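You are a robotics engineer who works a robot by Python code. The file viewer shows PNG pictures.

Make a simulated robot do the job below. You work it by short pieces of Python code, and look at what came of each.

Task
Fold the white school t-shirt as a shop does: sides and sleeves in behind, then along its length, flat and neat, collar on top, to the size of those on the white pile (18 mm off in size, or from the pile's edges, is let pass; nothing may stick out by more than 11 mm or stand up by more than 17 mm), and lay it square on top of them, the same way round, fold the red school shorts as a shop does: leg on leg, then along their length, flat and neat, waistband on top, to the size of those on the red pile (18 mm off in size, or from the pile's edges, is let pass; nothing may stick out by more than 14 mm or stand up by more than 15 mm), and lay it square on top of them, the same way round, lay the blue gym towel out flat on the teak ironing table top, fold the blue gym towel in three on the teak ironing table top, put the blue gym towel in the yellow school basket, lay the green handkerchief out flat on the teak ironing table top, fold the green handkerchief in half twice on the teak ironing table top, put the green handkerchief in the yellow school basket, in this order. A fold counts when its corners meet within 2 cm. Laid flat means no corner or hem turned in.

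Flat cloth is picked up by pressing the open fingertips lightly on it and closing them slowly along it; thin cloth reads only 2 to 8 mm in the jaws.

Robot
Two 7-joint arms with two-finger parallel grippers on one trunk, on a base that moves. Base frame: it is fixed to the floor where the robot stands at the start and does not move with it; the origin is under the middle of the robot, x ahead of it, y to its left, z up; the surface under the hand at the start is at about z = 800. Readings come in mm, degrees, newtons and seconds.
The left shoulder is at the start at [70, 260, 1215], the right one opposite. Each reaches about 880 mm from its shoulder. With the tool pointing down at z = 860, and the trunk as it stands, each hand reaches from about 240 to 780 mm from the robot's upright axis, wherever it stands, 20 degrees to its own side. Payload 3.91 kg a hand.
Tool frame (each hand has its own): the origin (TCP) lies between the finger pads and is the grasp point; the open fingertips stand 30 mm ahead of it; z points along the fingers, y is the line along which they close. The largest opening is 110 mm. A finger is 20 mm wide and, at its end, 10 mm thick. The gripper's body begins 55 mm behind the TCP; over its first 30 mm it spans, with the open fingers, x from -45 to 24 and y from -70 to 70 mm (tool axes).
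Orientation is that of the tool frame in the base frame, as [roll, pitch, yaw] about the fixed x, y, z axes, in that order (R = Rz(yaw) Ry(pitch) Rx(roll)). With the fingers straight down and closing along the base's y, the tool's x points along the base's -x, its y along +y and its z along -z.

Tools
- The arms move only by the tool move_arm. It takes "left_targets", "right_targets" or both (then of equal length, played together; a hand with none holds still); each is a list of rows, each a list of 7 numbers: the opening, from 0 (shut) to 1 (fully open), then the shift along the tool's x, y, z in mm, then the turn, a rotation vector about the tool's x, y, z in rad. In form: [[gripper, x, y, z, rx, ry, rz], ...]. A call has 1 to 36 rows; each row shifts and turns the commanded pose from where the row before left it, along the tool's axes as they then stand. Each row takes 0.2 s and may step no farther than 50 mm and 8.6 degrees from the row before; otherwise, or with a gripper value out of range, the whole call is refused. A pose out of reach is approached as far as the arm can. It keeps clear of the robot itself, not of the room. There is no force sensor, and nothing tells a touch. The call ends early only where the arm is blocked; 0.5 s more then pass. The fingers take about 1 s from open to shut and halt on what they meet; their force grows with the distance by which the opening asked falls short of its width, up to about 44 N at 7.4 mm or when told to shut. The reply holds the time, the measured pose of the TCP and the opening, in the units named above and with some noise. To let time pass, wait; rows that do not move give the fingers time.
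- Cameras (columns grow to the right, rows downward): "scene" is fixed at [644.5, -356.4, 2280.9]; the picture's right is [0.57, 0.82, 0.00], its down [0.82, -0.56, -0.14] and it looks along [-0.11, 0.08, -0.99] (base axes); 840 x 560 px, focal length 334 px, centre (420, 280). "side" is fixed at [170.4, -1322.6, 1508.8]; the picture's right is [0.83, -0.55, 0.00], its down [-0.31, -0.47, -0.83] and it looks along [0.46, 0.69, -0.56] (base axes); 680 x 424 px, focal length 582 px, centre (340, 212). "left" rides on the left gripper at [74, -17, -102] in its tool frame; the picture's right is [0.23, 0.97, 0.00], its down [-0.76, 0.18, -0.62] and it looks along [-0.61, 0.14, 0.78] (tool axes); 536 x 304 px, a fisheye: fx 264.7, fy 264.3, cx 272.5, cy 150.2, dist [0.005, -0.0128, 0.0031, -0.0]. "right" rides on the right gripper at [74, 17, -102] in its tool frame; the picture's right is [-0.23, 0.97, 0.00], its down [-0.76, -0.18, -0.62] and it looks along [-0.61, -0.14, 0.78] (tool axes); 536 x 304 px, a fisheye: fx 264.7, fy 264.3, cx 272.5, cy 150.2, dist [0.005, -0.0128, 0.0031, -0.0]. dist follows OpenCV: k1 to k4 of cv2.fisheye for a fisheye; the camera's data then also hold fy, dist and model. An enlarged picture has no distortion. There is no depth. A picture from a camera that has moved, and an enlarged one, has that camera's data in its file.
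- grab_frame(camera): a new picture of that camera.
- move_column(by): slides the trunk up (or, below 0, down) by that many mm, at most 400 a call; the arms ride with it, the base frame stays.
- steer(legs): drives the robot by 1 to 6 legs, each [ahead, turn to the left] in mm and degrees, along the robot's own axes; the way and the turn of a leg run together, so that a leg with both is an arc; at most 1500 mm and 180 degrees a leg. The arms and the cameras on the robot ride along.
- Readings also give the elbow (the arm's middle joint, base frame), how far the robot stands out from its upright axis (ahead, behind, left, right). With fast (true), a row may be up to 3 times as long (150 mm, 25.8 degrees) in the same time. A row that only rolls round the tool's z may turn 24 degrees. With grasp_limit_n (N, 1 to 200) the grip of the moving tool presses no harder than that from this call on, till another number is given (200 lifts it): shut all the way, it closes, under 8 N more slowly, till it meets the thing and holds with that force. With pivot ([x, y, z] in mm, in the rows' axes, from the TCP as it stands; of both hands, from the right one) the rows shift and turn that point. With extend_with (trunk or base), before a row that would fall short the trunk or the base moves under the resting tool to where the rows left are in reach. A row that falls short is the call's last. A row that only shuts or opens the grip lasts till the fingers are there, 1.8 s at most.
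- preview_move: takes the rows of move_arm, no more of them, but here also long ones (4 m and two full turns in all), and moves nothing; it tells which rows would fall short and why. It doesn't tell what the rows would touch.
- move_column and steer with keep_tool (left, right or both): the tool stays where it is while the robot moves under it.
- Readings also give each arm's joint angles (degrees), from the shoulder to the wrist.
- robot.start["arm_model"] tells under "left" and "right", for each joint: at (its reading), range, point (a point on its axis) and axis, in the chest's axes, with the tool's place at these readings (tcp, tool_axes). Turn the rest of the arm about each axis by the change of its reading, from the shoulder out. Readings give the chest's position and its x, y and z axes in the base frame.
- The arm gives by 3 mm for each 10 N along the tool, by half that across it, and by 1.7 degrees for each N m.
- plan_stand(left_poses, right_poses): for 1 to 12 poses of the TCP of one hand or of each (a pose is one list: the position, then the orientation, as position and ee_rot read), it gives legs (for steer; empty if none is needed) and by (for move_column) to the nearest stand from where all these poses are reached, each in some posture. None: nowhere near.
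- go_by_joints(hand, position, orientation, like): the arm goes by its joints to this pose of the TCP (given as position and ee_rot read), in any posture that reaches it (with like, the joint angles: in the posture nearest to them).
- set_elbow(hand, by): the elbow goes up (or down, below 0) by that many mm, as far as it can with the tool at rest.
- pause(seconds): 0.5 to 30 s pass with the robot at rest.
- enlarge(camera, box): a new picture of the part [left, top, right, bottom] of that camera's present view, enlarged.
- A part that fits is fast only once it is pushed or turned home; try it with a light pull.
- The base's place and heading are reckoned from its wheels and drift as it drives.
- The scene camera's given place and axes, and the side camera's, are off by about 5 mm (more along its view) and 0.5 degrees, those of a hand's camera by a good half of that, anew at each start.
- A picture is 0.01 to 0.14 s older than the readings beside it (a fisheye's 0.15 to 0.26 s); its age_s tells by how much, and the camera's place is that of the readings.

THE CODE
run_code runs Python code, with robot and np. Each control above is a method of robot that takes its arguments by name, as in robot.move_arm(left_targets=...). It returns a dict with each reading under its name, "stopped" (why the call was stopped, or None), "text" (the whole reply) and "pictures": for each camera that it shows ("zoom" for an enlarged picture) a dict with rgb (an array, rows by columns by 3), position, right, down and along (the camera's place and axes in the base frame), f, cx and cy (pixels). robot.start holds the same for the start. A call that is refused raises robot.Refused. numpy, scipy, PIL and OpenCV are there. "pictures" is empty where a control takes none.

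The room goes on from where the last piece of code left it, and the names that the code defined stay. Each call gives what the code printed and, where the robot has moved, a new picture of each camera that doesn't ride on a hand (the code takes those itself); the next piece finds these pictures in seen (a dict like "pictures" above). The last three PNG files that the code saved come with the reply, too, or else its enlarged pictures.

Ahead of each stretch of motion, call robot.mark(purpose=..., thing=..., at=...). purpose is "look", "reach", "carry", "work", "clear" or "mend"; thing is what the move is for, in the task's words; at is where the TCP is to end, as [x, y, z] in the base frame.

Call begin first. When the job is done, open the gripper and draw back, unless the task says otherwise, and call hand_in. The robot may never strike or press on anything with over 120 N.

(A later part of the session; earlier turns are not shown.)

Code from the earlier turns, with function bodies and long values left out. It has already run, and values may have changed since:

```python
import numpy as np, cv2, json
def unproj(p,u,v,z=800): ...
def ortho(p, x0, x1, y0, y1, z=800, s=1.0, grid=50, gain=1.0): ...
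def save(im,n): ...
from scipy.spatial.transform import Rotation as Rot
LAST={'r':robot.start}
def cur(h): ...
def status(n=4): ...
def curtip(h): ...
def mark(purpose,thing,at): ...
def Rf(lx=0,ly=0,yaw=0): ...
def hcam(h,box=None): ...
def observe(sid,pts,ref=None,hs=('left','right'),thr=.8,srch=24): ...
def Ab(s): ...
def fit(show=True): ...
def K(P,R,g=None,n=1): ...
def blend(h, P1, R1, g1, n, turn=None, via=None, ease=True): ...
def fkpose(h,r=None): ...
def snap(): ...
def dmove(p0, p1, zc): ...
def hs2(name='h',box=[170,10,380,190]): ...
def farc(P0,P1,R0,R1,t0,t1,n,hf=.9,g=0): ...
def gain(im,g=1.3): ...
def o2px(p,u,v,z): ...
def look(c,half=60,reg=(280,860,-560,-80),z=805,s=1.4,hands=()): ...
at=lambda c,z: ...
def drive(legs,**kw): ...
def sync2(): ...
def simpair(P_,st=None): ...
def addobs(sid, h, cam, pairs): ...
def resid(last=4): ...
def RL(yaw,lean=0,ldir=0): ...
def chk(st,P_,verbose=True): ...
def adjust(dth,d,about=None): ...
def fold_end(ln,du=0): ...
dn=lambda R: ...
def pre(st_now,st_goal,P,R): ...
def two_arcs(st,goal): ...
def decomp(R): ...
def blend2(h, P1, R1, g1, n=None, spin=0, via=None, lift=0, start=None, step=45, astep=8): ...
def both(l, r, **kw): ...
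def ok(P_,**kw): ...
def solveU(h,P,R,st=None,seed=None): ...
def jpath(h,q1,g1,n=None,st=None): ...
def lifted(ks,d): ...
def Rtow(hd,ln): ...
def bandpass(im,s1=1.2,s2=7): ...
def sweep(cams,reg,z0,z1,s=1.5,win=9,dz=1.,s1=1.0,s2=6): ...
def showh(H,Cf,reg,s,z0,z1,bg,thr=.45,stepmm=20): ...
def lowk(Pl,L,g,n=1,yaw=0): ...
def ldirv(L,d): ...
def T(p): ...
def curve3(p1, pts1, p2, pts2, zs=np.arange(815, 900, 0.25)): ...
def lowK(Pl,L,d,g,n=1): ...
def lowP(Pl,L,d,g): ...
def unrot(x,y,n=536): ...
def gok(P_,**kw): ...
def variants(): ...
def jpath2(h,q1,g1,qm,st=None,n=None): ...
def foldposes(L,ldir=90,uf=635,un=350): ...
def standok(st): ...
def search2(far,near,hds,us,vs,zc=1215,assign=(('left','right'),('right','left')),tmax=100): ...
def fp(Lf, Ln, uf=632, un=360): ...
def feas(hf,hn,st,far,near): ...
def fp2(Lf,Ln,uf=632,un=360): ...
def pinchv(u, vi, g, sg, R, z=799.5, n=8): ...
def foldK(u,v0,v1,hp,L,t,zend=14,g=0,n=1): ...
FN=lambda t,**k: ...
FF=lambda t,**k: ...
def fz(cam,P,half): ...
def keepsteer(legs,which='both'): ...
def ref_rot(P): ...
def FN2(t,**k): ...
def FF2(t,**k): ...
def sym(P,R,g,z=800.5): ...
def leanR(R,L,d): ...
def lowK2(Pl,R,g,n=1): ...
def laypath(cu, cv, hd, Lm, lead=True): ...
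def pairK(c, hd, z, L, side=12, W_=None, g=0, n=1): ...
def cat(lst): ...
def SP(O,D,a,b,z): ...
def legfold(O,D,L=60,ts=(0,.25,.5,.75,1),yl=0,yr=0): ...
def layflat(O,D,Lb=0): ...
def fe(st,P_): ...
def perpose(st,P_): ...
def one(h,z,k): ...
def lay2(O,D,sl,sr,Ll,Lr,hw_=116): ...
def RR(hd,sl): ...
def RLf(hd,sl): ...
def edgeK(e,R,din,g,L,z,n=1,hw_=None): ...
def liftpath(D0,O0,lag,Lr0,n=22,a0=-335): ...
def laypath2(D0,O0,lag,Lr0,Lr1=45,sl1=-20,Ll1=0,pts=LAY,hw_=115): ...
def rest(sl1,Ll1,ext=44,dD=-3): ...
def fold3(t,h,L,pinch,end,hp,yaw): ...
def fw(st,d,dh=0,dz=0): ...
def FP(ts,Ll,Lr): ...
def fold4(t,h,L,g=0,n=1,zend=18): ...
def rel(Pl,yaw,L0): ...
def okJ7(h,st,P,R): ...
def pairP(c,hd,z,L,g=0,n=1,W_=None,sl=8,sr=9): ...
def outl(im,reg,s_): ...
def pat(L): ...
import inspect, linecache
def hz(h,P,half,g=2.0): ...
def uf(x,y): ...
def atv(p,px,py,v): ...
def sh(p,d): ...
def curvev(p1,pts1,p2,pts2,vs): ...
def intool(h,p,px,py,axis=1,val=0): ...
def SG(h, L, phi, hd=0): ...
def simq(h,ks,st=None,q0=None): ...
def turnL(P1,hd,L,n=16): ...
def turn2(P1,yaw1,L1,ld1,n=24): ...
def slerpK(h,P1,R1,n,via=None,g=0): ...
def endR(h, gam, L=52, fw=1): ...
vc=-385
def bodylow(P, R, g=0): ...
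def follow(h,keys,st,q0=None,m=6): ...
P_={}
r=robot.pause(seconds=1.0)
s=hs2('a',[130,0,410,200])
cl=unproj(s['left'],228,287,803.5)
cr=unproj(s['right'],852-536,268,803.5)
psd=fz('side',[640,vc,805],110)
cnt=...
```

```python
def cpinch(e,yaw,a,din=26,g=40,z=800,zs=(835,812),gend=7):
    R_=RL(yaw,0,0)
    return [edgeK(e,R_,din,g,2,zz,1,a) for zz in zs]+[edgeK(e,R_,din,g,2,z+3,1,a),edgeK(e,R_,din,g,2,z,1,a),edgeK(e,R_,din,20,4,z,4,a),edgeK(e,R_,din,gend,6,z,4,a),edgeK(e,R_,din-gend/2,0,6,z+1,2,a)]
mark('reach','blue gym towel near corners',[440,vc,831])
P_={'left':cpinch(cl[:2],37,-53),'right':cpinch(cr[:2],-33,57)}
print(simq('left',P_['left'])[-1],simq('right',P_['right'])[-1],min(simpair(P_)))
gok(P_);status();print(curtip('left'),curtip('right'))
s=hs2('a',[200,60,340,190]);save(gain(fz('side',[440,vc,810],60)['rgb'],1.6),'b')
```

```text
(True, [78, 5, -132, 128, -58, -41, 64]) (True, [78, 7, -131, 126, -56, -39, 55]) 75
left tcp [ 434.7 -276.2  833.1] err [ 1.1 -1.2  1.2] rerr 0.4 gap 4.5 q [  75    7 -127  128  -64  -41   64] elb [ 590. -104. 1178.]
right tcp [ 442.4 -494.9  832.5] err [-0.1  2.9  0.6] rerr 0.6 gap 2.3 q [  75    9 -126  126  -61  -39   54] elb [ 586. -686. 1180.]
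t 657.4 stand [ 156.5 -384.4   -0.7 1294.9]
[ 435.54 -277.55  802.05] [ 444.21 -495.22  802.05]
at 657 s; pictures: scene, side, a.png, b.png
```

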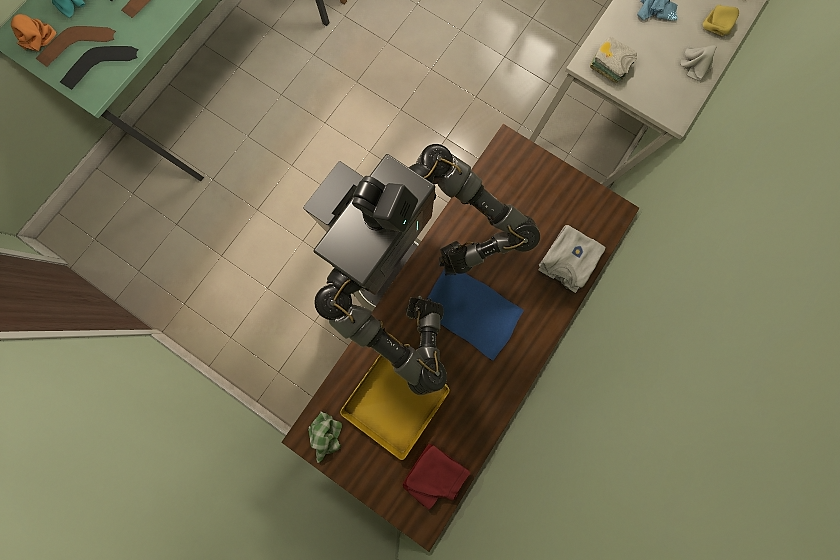

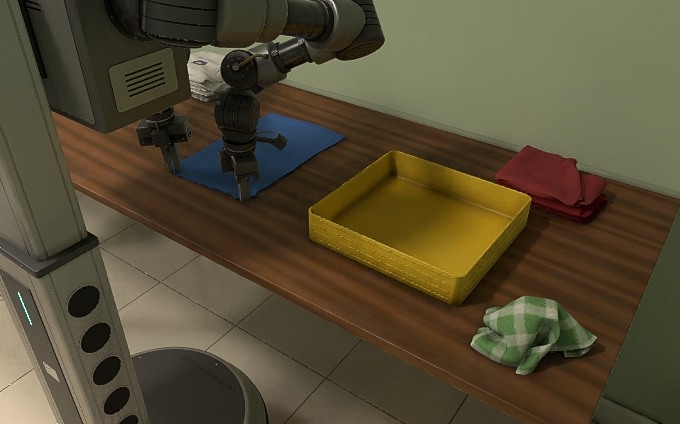

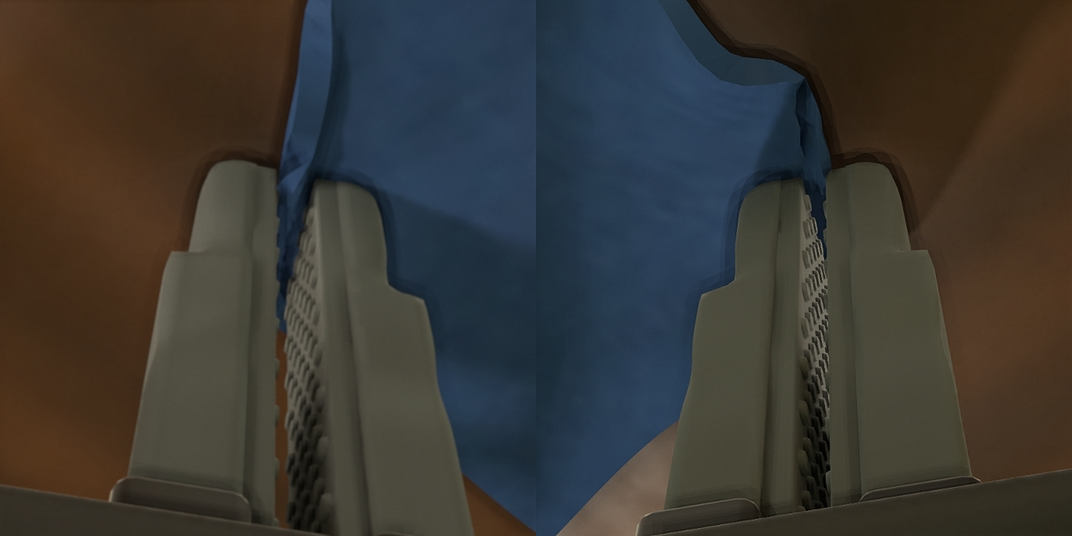

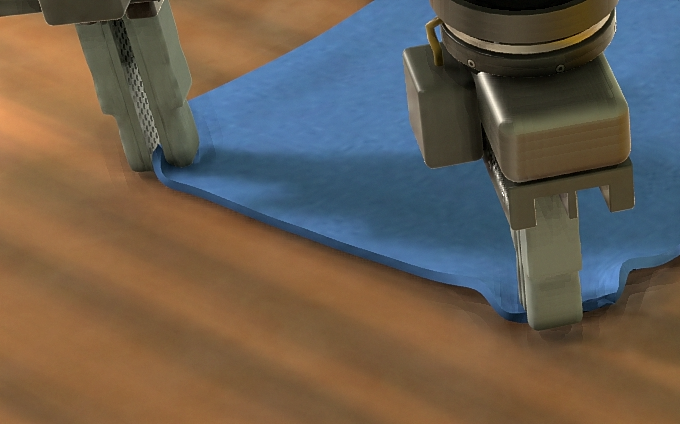

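```python
ims=[hz(h,curtip(h)+[0,0,4],26) for h in('left','right')];save(np.hstack([gain(p['rgb'],2.4) for p in ims]),'a')
save(gain(fz('side',curtip('right')+[0,0,8],18)['rgb'],1.8),'b');save(gain(fz('side',curtip('left')+[0,0,8],18)['rgb'],1.8),'c')
```

```text
at 657 s; pictures: a.png, b.png, c.png
```

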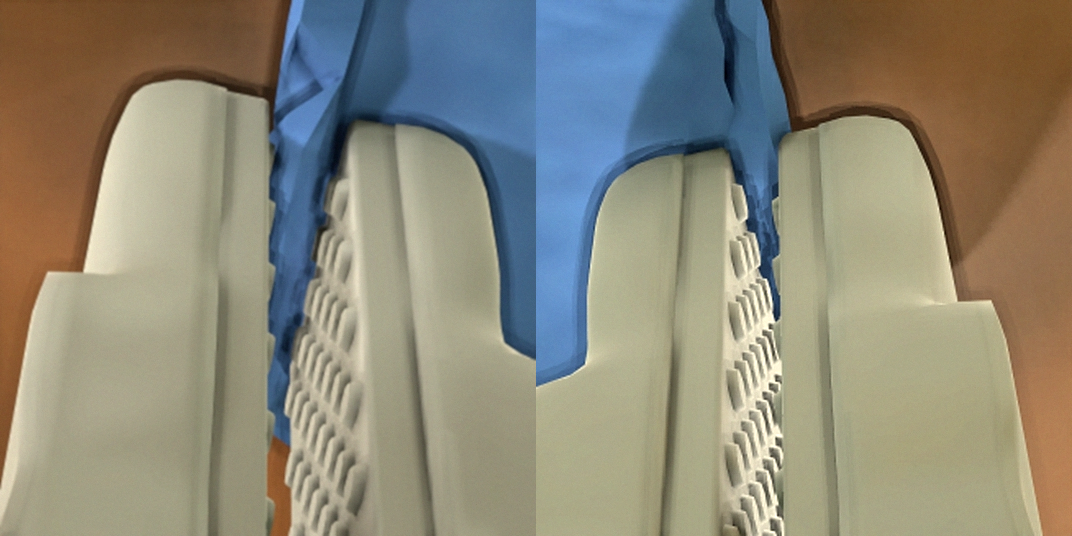

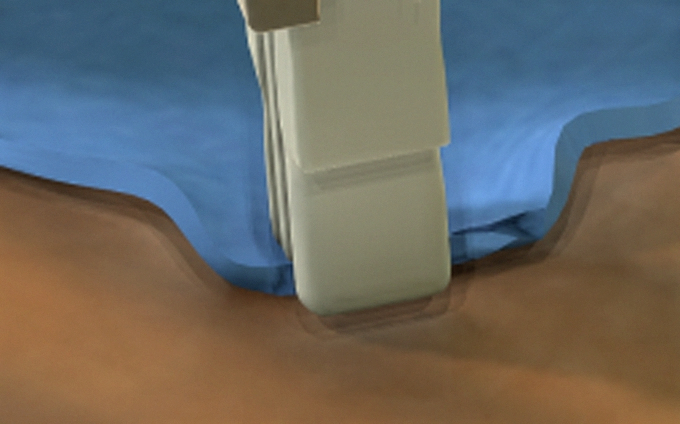

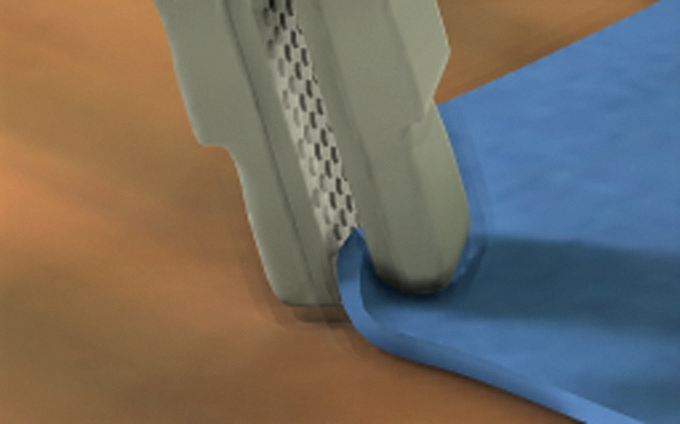

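```python
pinL,pinR=curtip('left'),curtip('right')
def foldC(t,h,p0,p1,y0,y1,L0,L1,d0,d1,hp,zend,g=0,n=1):
    # corner fold: position on a tent-like arc, yaw y0->y1, lean from (L0 toward d0) to (L1 toward d1)
    w=1-abs(2*t-1)**1.5;z=p0[2]+(hp*w if t<=.5 else (zend-p0[2])+(hp-zend+p0[2])*w)
    P=np.array(p0[:2])+(np.array(p1[:2])-p0[:2])*t
    l0=decomp(RL(y0,L0,d0))[0];l1=decomp(RL(y1,L1,d1))[0]
    return K((*P,z),Rot.from_rotvec(l0+(l1-l0)*t).as_matrix()@Rf(0,0,y0+(y1-y0)*t),g,n)
F1={'left':(pinL,(662,-263),37,147,6,48,-53,-123,112,819),'right':(pinR,(671,-481),-33,-143,6,48,57,127,112,819)}
full={h:[foldC(t,h,*F1[h]) for t in np.linspace(0,1,17)[1:]] for h in F1}
print(simq('left',full['left'])[-1],simq('right',full['right'])[-1],simpair(full),ok(full))
mark('work','blue gym towel first third',[680,vc,840])
gok({h:[foldC(.03,h,*F1[h]),foldC(.07,h,*F1[h]),foldC(.125,h,*F1[h])] for h in F1});status()
ims=[hz(h,curtip(h)+[0,0,0],50) for h in('left','right')];save(np.hstack([gain(p['rgb'],2.2) for p in ims]),'a')
save(gain(fz('side',[460,vc,830],60)['rgb'],1.7),'b')
```

```text
(True, [71, 21, -111, 56, -50, 48, 99]) (True, [72, 10, -117, 42, -54, 57, 93]) [88, 102, 117, 133, 149, 165, 182, 193, 194, 195, 195, 196, 197, 197, 198, 198] (True, 'every row is in reach')
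left tcp [ 463.4 -271.1  869.6] err [-0.5 -0.2 -1.3] rerr 0.1 gap 4.4 q [  80   17 -121  130  -59  -32   66] elb [ 592.  -43. 1211.]
right tcp [ 474.2 -495.   871.4] err [1.2 3.2 0.5] rerr 0.3 gap 2.4 q [  80   17 -120  127  -58  -28   59] elb [ 584. -731. 1219.]
t 659.1 stand [ 156.9 -384.7   -0.7 1294.8]
at 659 s; pictures: scene, side, a.png, b.png
```

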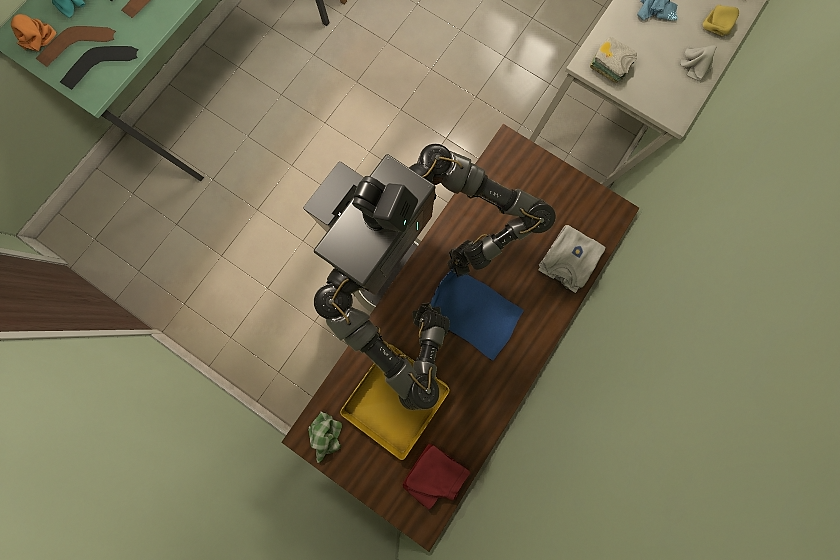

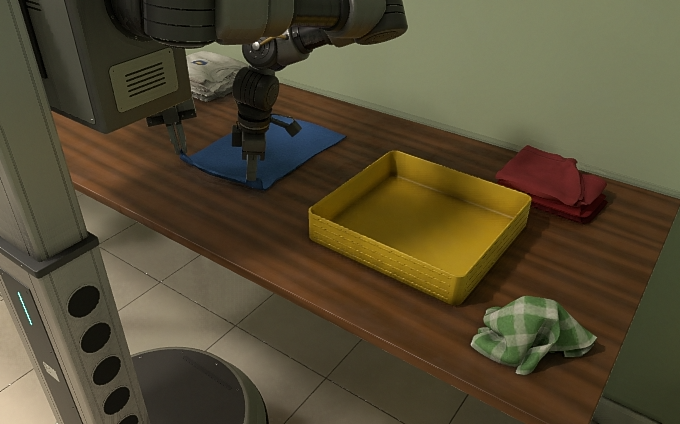

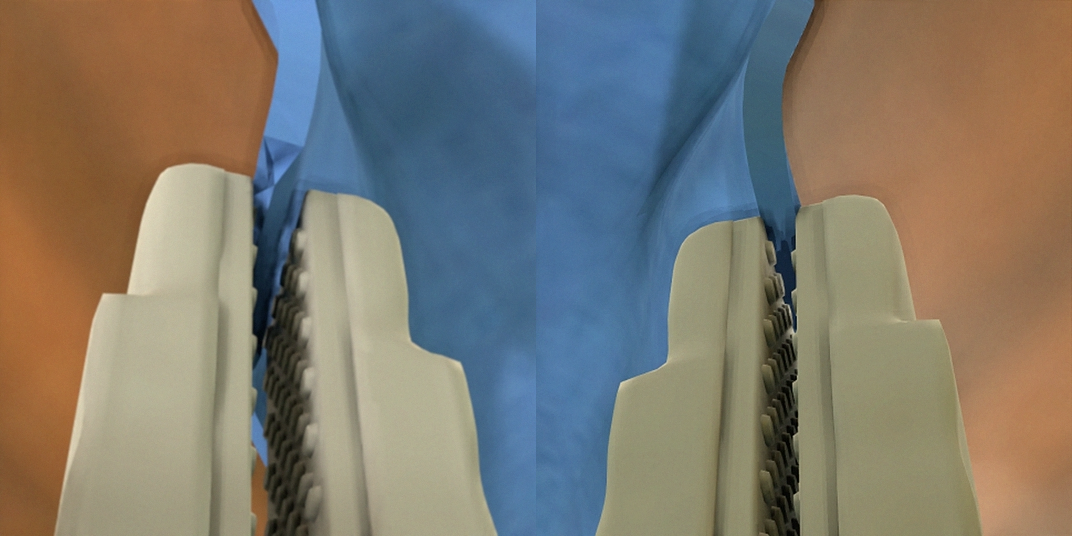

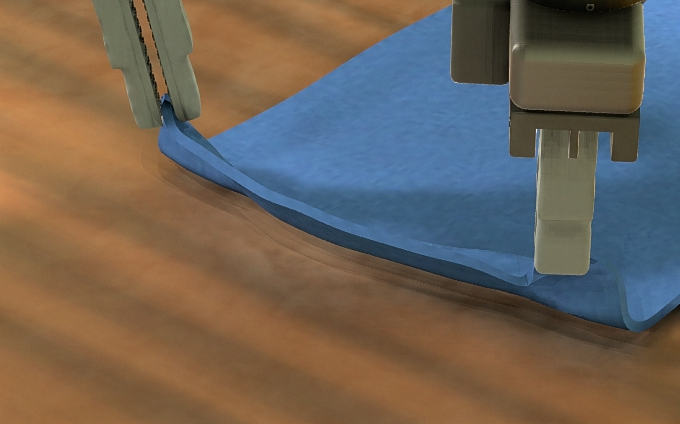

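```python
F1={'left':(pinL,(663,-265),37,147,6,48,-53,-123,108,820),'right':(pinR,(677,-491),-33,-143,6,48,57,127,108,820)}
ts=[.19,.26,.33,.41,.5,.59,.67,.74,.81,.87,.93,.97,1]
P_={h:[foldC(t,h,*F1[h]) for t in ts] for h in F1}
print([bodylow(np.array([0,0,820.]),P_[h][-1][1]) for h in P_])
gok(P_,astep=8.4);status()
look([640,vc,805],90,(480,880,-560,-210),808,2.0);hs2('a',[130,0,410,200])
```

```text
[(np.float64(824.9), np.float64(812.6)), (np.float64(824.9), np.float64(812.6))]
left tcp [ 675.1 -245.9  840.1] err [-0.1  0.4  0. ] rerr 0.4 gap 2.8 q [  71   21 -110   56  -52   47   98] elb [ 571.  -21. 1167.]
right tcp [ 689.7 -506.9  839.7] err [-0.7  1.9 -0.4] rerr 0.0 gap 2.3 q [  72    8 -119   38  -55   60   90] elb [ 576. -677. 1164.]
t 664.9 stand [ 157.1 -384.1   -0.7 1296.6]
at 665 s; pictures: scene, side, b.png, c.png, a.png
```

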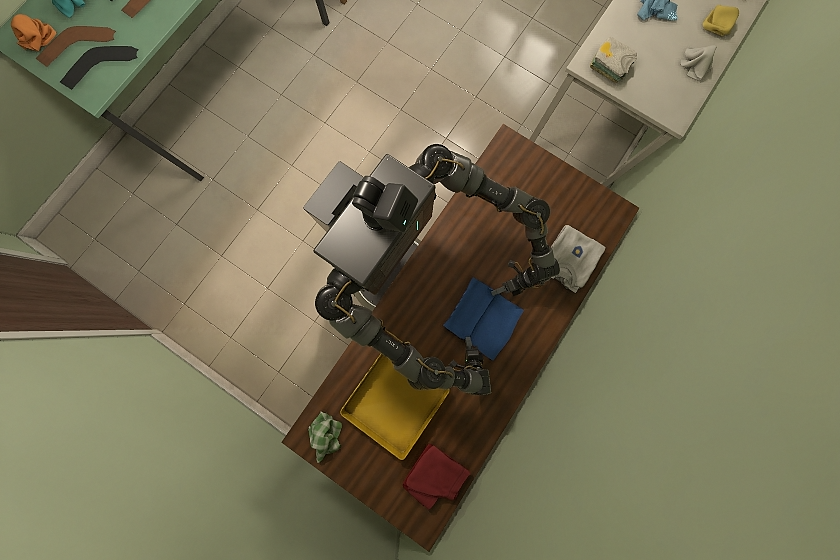

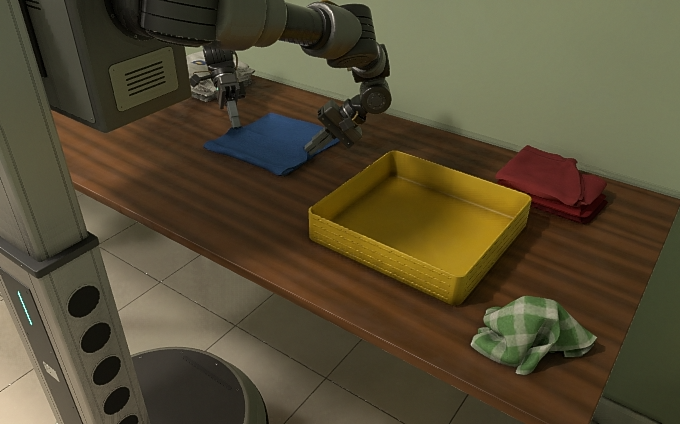

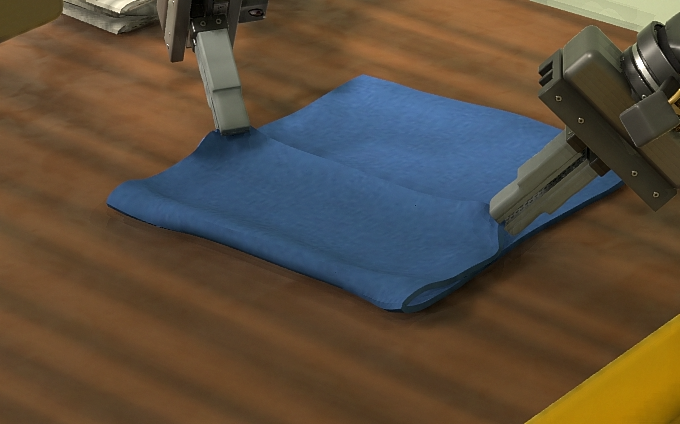

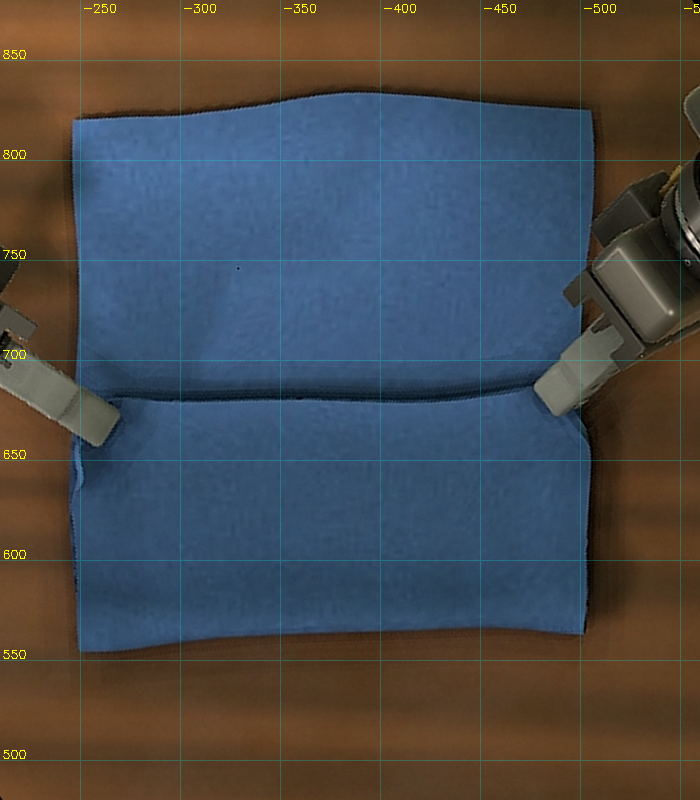

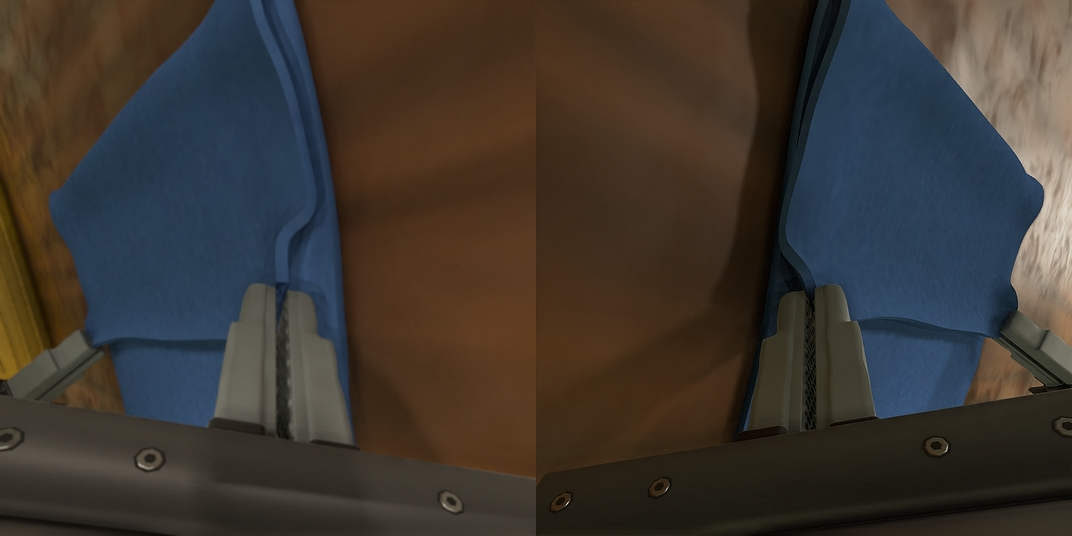

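```python
def relK(h,hd,dz=-3,g=20,back=26):
    # release from a leaning pinch: lower finger fixed, then slide back along -hd
    P0=curtip(h)+[0,0,dz];R=cur(h)[1];b=-np.array([np.cos(np.radians(hd)),np.sin(np.radians(hd)),0])
    return [lowK2(P0,R,g*.5,1),lowK2(P0,R,g,1),lowK2(P0+b*back*.45+[0,0,1],R,g,1),lowK2(P0+b*back+[0,0,5],R,g+4,1)]
mark('reach','blue gym towel far corners',[812,vc,870])
P_={}
for h,s,hd,yaw,c in(('left',1,-123,147,(815,-258)),('right',-1,127,-143,(820,-494))):
    ks=relK(h,hd);k=ks[-1];st_=(k[0]+k[1][:,2]*30,k[1],24)
    ks+=blend2(h,(c[0]-4,c[1],945),RL(yaw,2,hd),40,n=8,start=st_,via=(730,c[1]+s*30,915))
    P_[h]=ks
print(simq('left',P_['left'])[-1],simq('right',P_['right'])[-1],min(simpair(P_)))
gok(P_);r=robot.move_column(by=-95);LAST['r']=r;sync2();status()
look([640,vc,805],90,(480,880,-560,-210),807,2.0);s=hs2('a',[130,0,410,200])
```

```text
(True, [94, 2, -121, 50, -67, 24, 109]) (True, [91, -5, -121, 37, -71, 27, 99]) 81
left tcp [ 810.9 -256.9  880.6] err [-1.1  0.1 -0.8] rerr 0.0 gap 39.7 q [  94    3 -122   51  -66   25  110] elb [ 611. -139. 1214.]
right tcp [ 815.7 -494.4  880.7] err [-0.5  0.5  0.1] rerr 0.0 gap 40.3 q [  93   -4 -123   40  -68   29  102] elb [ 599. -595. 1200.]
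t 669.5 stand [ 156.2 -383.6   -0.7 1199.8]
at 670 s; pictures: scene, side, b.png, c.png, a.png
```

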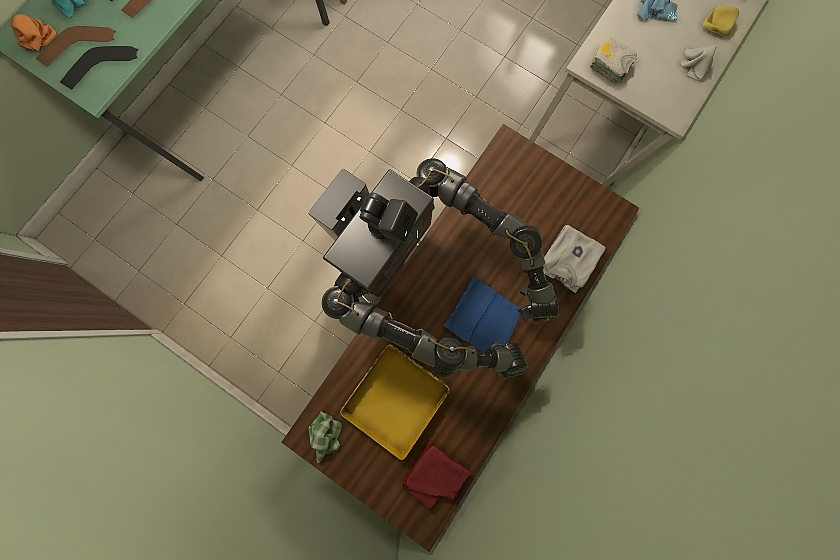

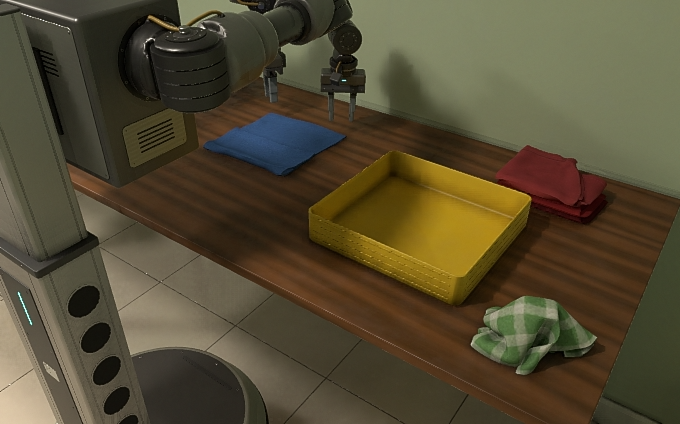

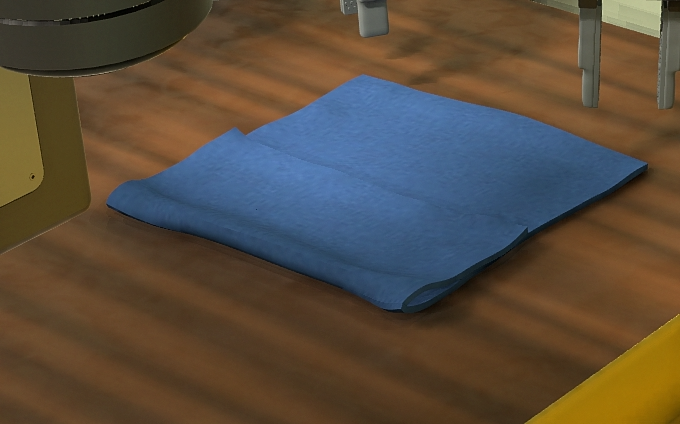

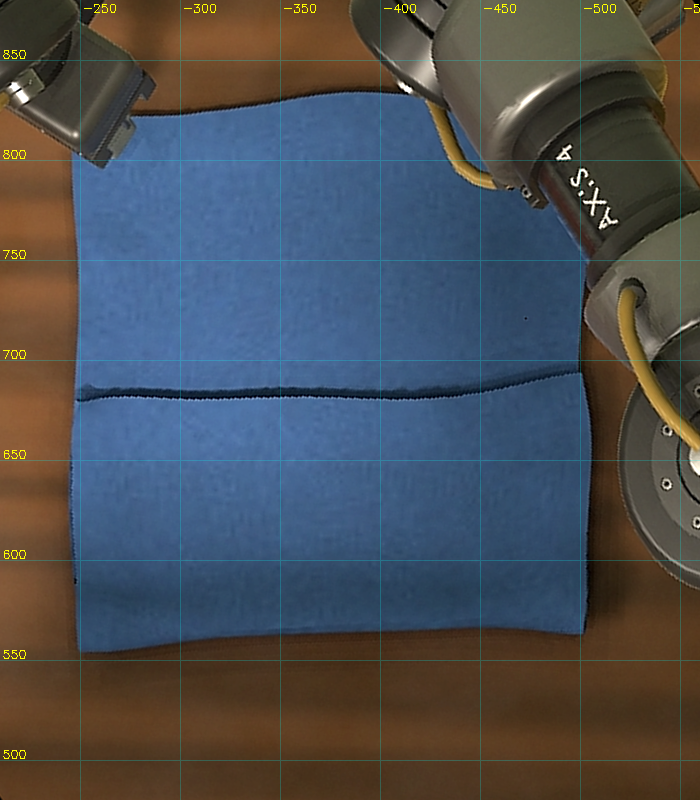

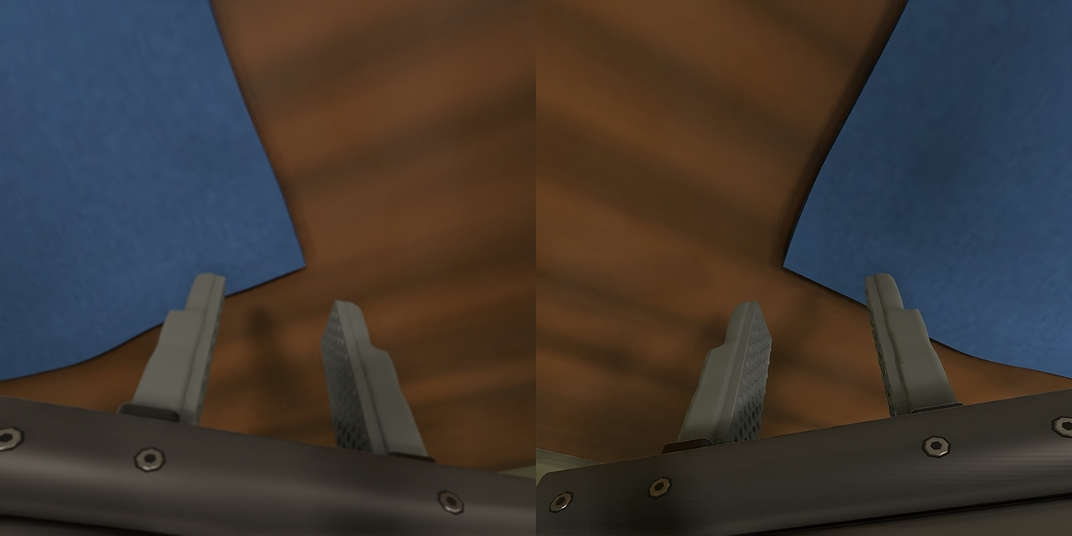

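```python
fl=unproj(s['left'],306,266,803.5);fr=unproj(s['right'],783-536,266,803.5);print(fl,fr)
def cpinch(e,yaw,a,din=26,g=40,z=799.,zs=(825,810),gend=7,Ls=(1.5,2,3.5)):
    R_=RL(yaw,0,0)
    return [edgeK(e,R_,din,g,Ls[0],zz,1,a) for zz in zs]+[edgeK(e,R_,din,g,Ls[0],z+3,1,a),edgeK(e,R_,din,g,Ls[0],z,1,a),edgeK(e,R_,din,20,Ls[1],z,4,a),edgeK(e,R_,din,gend,Ls[2],z,4,a),edgeK(e,R_,din-gend/2,0,Ls[2],z+1.5,2,a)]
P_={'left':cpinch(fl[:2],145,-125),'right':cpinch(fr[:2],-143,127)}
print(simq('left',P_['left'])[-1],simq('right',P_['right'])[-1],min(simpair(P_)))
gok(P_);status();print(curtip('left'),curtip('right'))
ims=[hz(h,curtip(h)+[0,0,0],45) for h in('left','right')];save(np.hstack([gain(p['rgb'],2.0) for p in ims]),'a');save(gain(fz('side',[810,vc,810],55)['rgb'],1.6),'b')
```

```text
[ 817.75 -246.28  803.5 ] [ 822.19 -506.51  803.5 ]
(True, [89, 1, -124, 46, -62, 25, 107]) (True, [87, -6, -126, 35, -65, 30, 101]) 74
left tcp [ 805.7 -262.1  832.7] err [-0.2  1.1  1.6] rerr 0.4 gap 2.1 q [  89    2 -122   47  -63   24  107] elb [ 609. -149. 1178.]
right tcp [ 810.3 -489.5  832.9] err [0.5 0.5 1.8] rerr 0.6 gap 4.6 q [  87   -6 -124   36  -65   28  100] elb [ 599. -587. 1166.]
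t 678.0 stand [ 155.7 -383.7   -0.7 1199.8]
[ 804.84 -264.71  801.11] [ 808.65 -488.54  801.11]
at 678 s; pictures: scene, side, a.png, b.png
```

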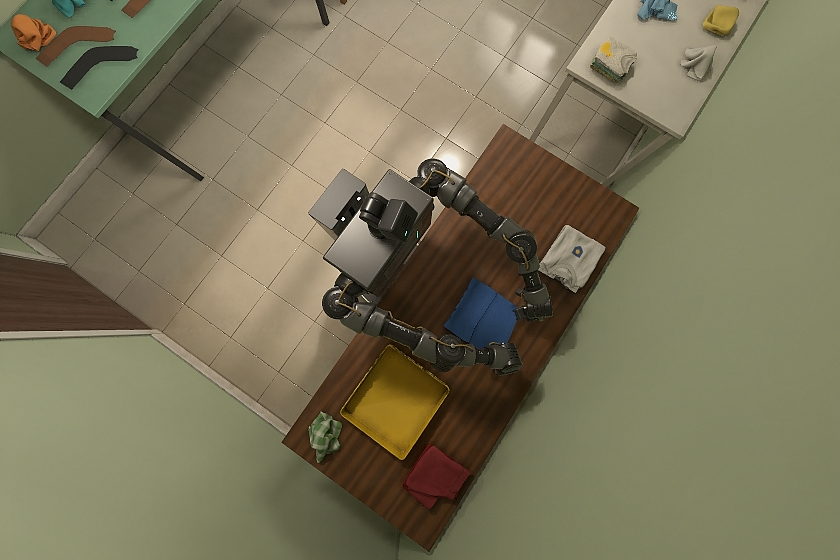

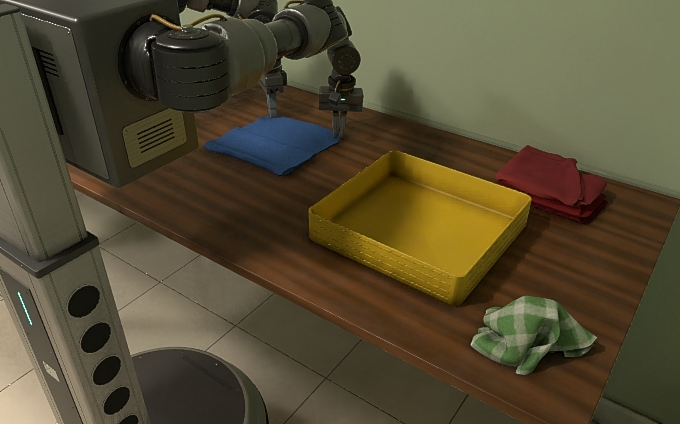

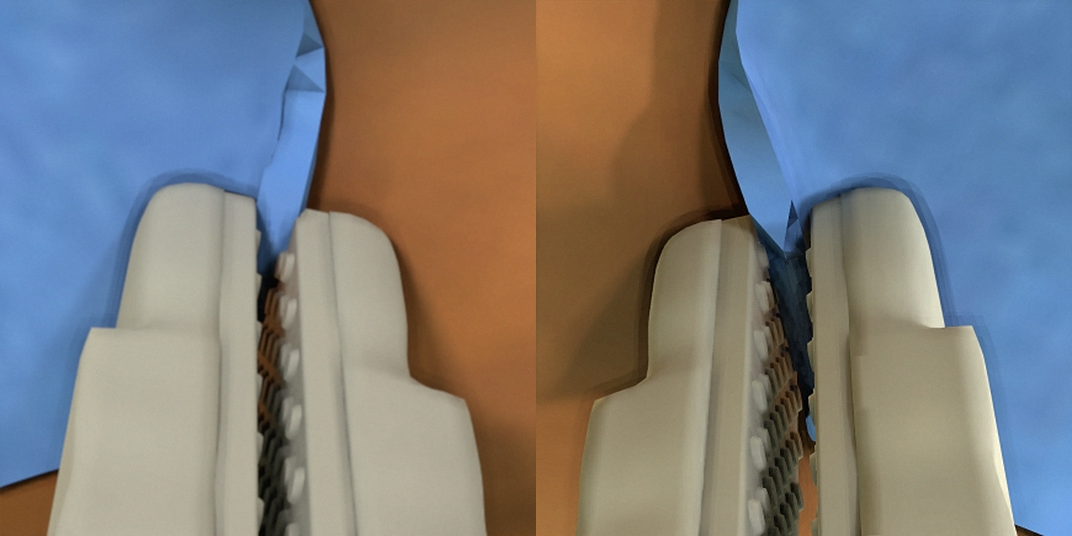

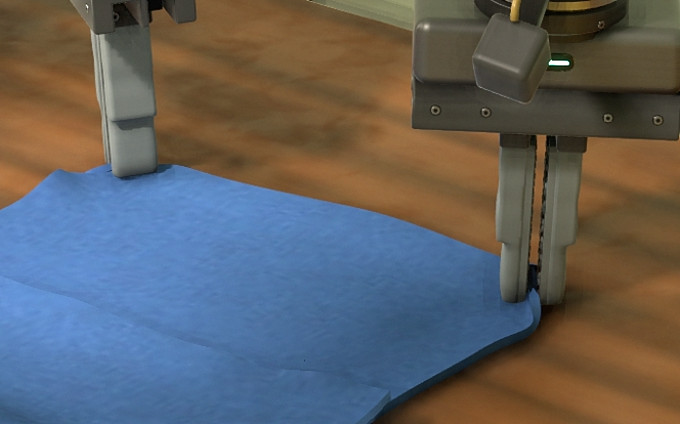

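```python
pinL,pinR=curtip('left'),curtip('right')
F2={'left':(pinL,(564,-256),145,35,3.5,48,-125,-55,110,825),'right':(pinR,(583,-485),-143,-33,3.5,48,127,57,104,825)}
ts=[.19,.26,.33,.41,.5,.59,.67,.74,.81,.87,.93,.97,1]
full={h:[foldC(t,h,*F2[h]) for t in [.06,.125]+ts] for h in F2};print(simq('left',full['left'])[-1],simq('right',full['right'])[-1],min(simpair(full)),ok(full))
mark('work','blue gym towel second third',[562,vc,845])
gok({h:[foldC(.03,h,*F2[h]),foldC(.07,h,*F2[h]),foldC(.125,h,*F2[h])] for h in F2});o=status()
if min(o['left'][2],o['right'][2])>1.5:
    gok({h:[foldC(t,h,*F2[h]) for t in ts] for h in F2},astep=8.4);status()
look([640,vc,805],70,(480,800,-560,-210),812,2.0);s=hs2('a',[130,0,410,200])
```

```text
(True, [67, 54, -114, 134, -4, -38, -21]) (True, [69, 48, -111, 129, -10, -36, -16]) 87 (True, 'every row is in reach')
left tcp [ 773.1 -260.5  869.2] err [-0.7 -0.8 -0.2] rerr 0.1 gap 2.2 q [  95   13 -117   73  -59   14  105] elb [ 608.  -68. 1220.]
right tcp [ 782.9 -492.4  866.8] err [ 3.2 -0.4 -0.5] rerr 0.3 gap 4.5 q [  92    8 -113   65  -62   14   99] elb [ 604. -676. 1204.]
t 679.3 stand [ 158.6 -383.9   -0.7 1201. ]
left tcp [ 551.5 -235.7  844.7] err [ 0.3  2.1 -0.4] rerr 0.2 gap 2.2 q [  67   55 -114  134   -3  -37  -22] elb [ 451.  166. 1094.]
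right tcp [ 571.2 -502.9  843.5] err [ 0.4  0.8 -1.6] rerr 0.2 gap 4.0 q [  69   47 -113  129   -8  -36  -17] elb [ 477. -906. 1092.]
t 684.1 stand [ 158.1 -384.8   -0.7 1203.1]
at 684 s; pictures: scene, side, b.png, c.png, a.png
```

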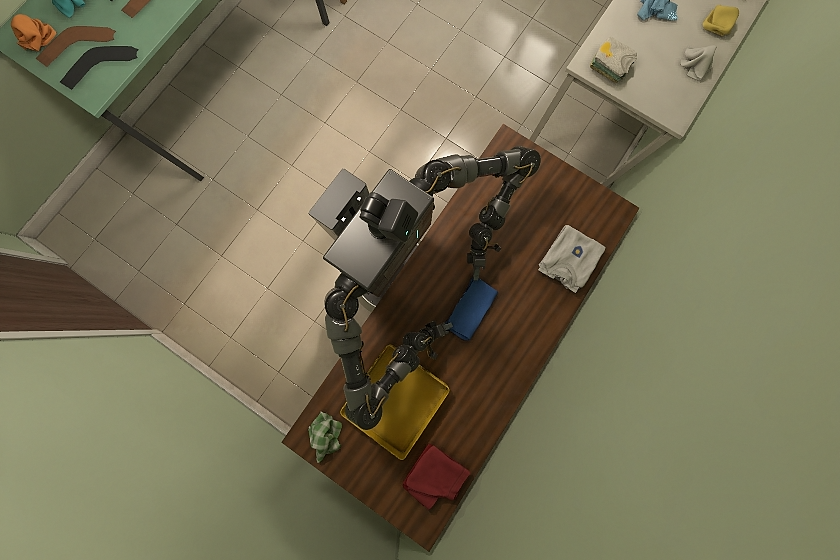

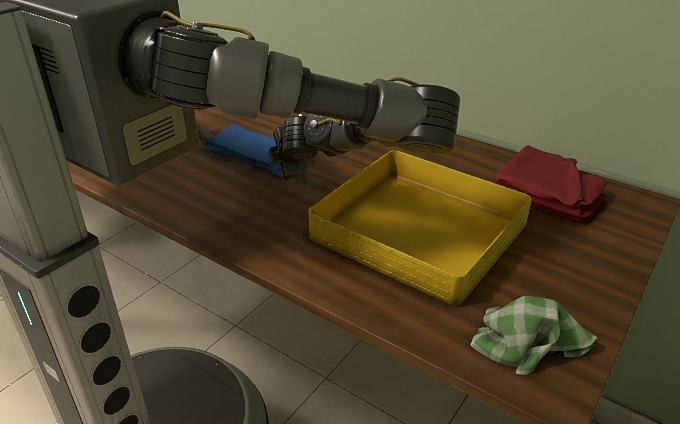

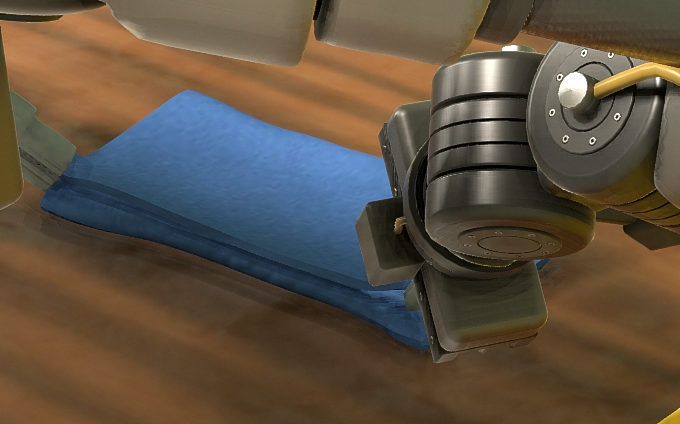

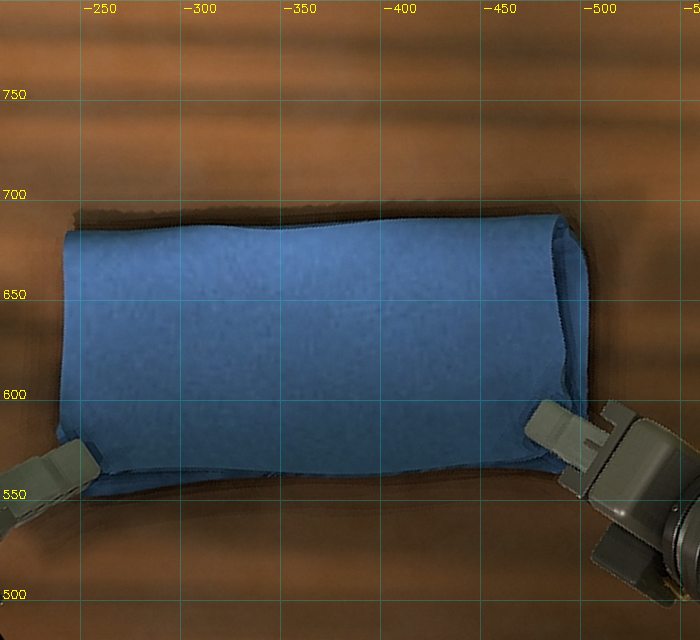

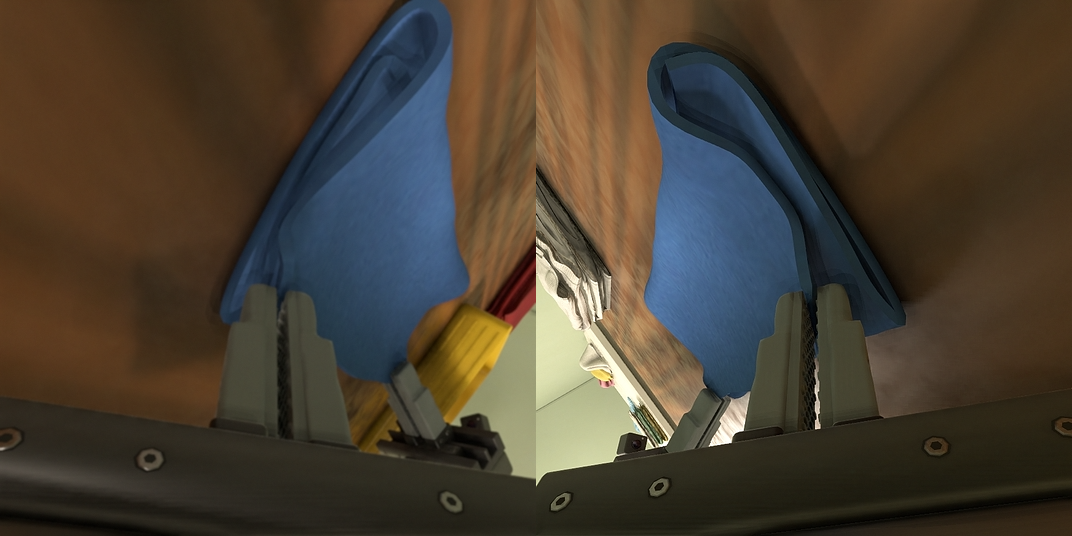

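```python
mark('clear','blue gym towel',[545,vc,900])
P_={}
for h,s_,hd,d in(('left',1,-55,(0,-5,-1)),('right',-1,57,(0,-8,-1))):
    P0=curtip(h)+d;R=cur(h)[1];b=-np.array([np.cos(np.radians(hd)),np.sin(np.radians(hd)),0])
    ks=[K(P0,R,0),lowK2(P0+[0,0,-1],R,10),lowK2(P0+[0,0,-1],R,20),lowK2(P0+b*12+[0,0,0],R,20),lowK2(P0+b*27+[0,0,5],R,24)]
    k=ks[-1];st_=(k[0]+k[1][:,2]*30,k[1],24)
    ks+=blend2(h,(548,-374+s_*100,875),RL(90*s_,14,-90*s_),50,n=9,start=st_,via=(535,-374+s_*160,868))
    P_[h]=ks
print(simq('left',P_['left'])[-1],simq('right',P_['right'])[-1],min(simpair(P_)))
gok(P_);r=robot.pause(seconds=1.0);LAST['r']=r;status()
look([620,vc,805],70,(480,800,-560,-210),812,2.0);s=hs2('a',[130,0,410,200])
```

```text
(True, [106, 23, -124, 130, -45, -8, 100]) (True, [104, 19, -120, 128, -48, -8, 102]) 155
left tcp [ 548.8 -265.3  903.2] err [ 0.8  1.4 -0.9] rerr 0.3 gap 49.9 q [ 106   23 -125  130  -45   -8  100] elb [ 581.   -7. 1286.]
right tcp [ 547.6 -482.   903.7] err [-0.4 -0.7 -0.4] rerr 0.4 gap 50.6 q [ 104   19 -120  128  -48   -7  101] elb [ 581. -749. 1274.]
t 690.1 stand [ 158.1 -384.3   -0.7 1202.6]
at 690 s; pictures: scene, side, b.png, c.png, a.png
```

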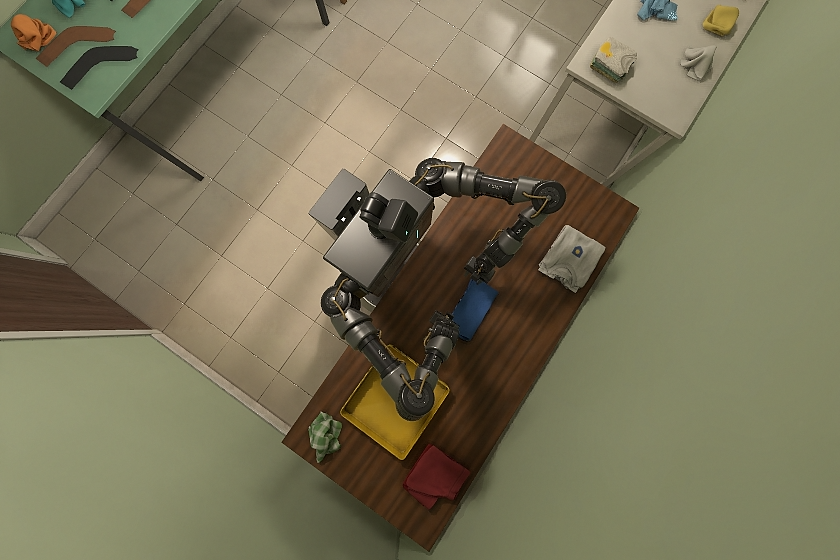

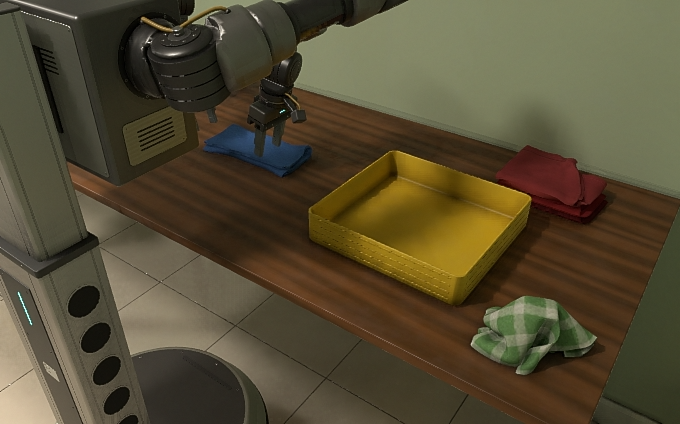

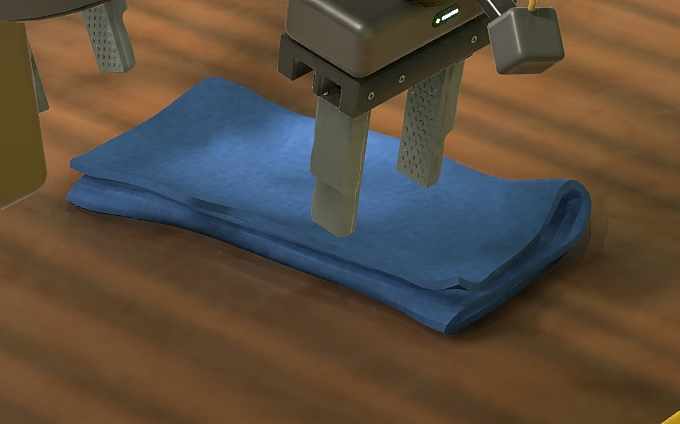

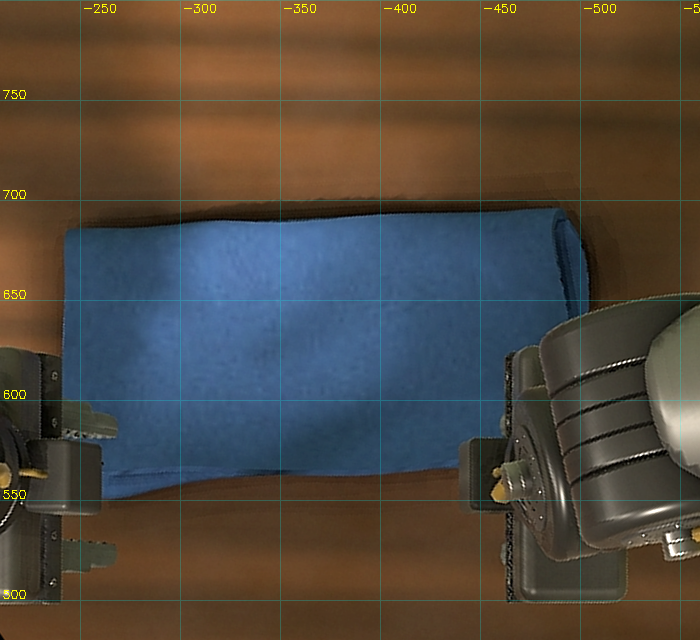

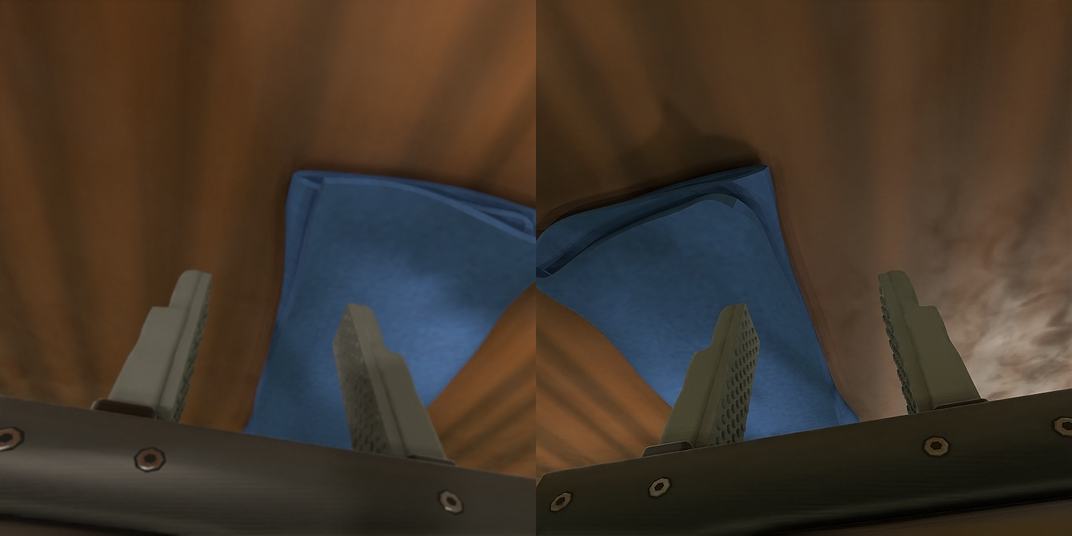

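```python
pA=hz('left',(560,-250,815),24);pB=hz('right',(570,-500,815),24)
pC=hz('left',(675,-250,815),26);pD=hz('right',(685,-500,815),26)
save(np.vstack([np.hstack([gain(p['rgb'],2.2) for p in (pA,pB)]),np.hstack([gain(p['rgb'],2.2) for p in (pC,pD)])]),'a')
sR=fz('side',[630,-500,812],26);save(gain(sR['rgb'],1.9),'b')
sL=fz('side',[600,-255,812],22);save(gain(sL['rgb'],1.9),'c')
```

```text
at 690 s; pictures: a.png, b.png, c.png
```

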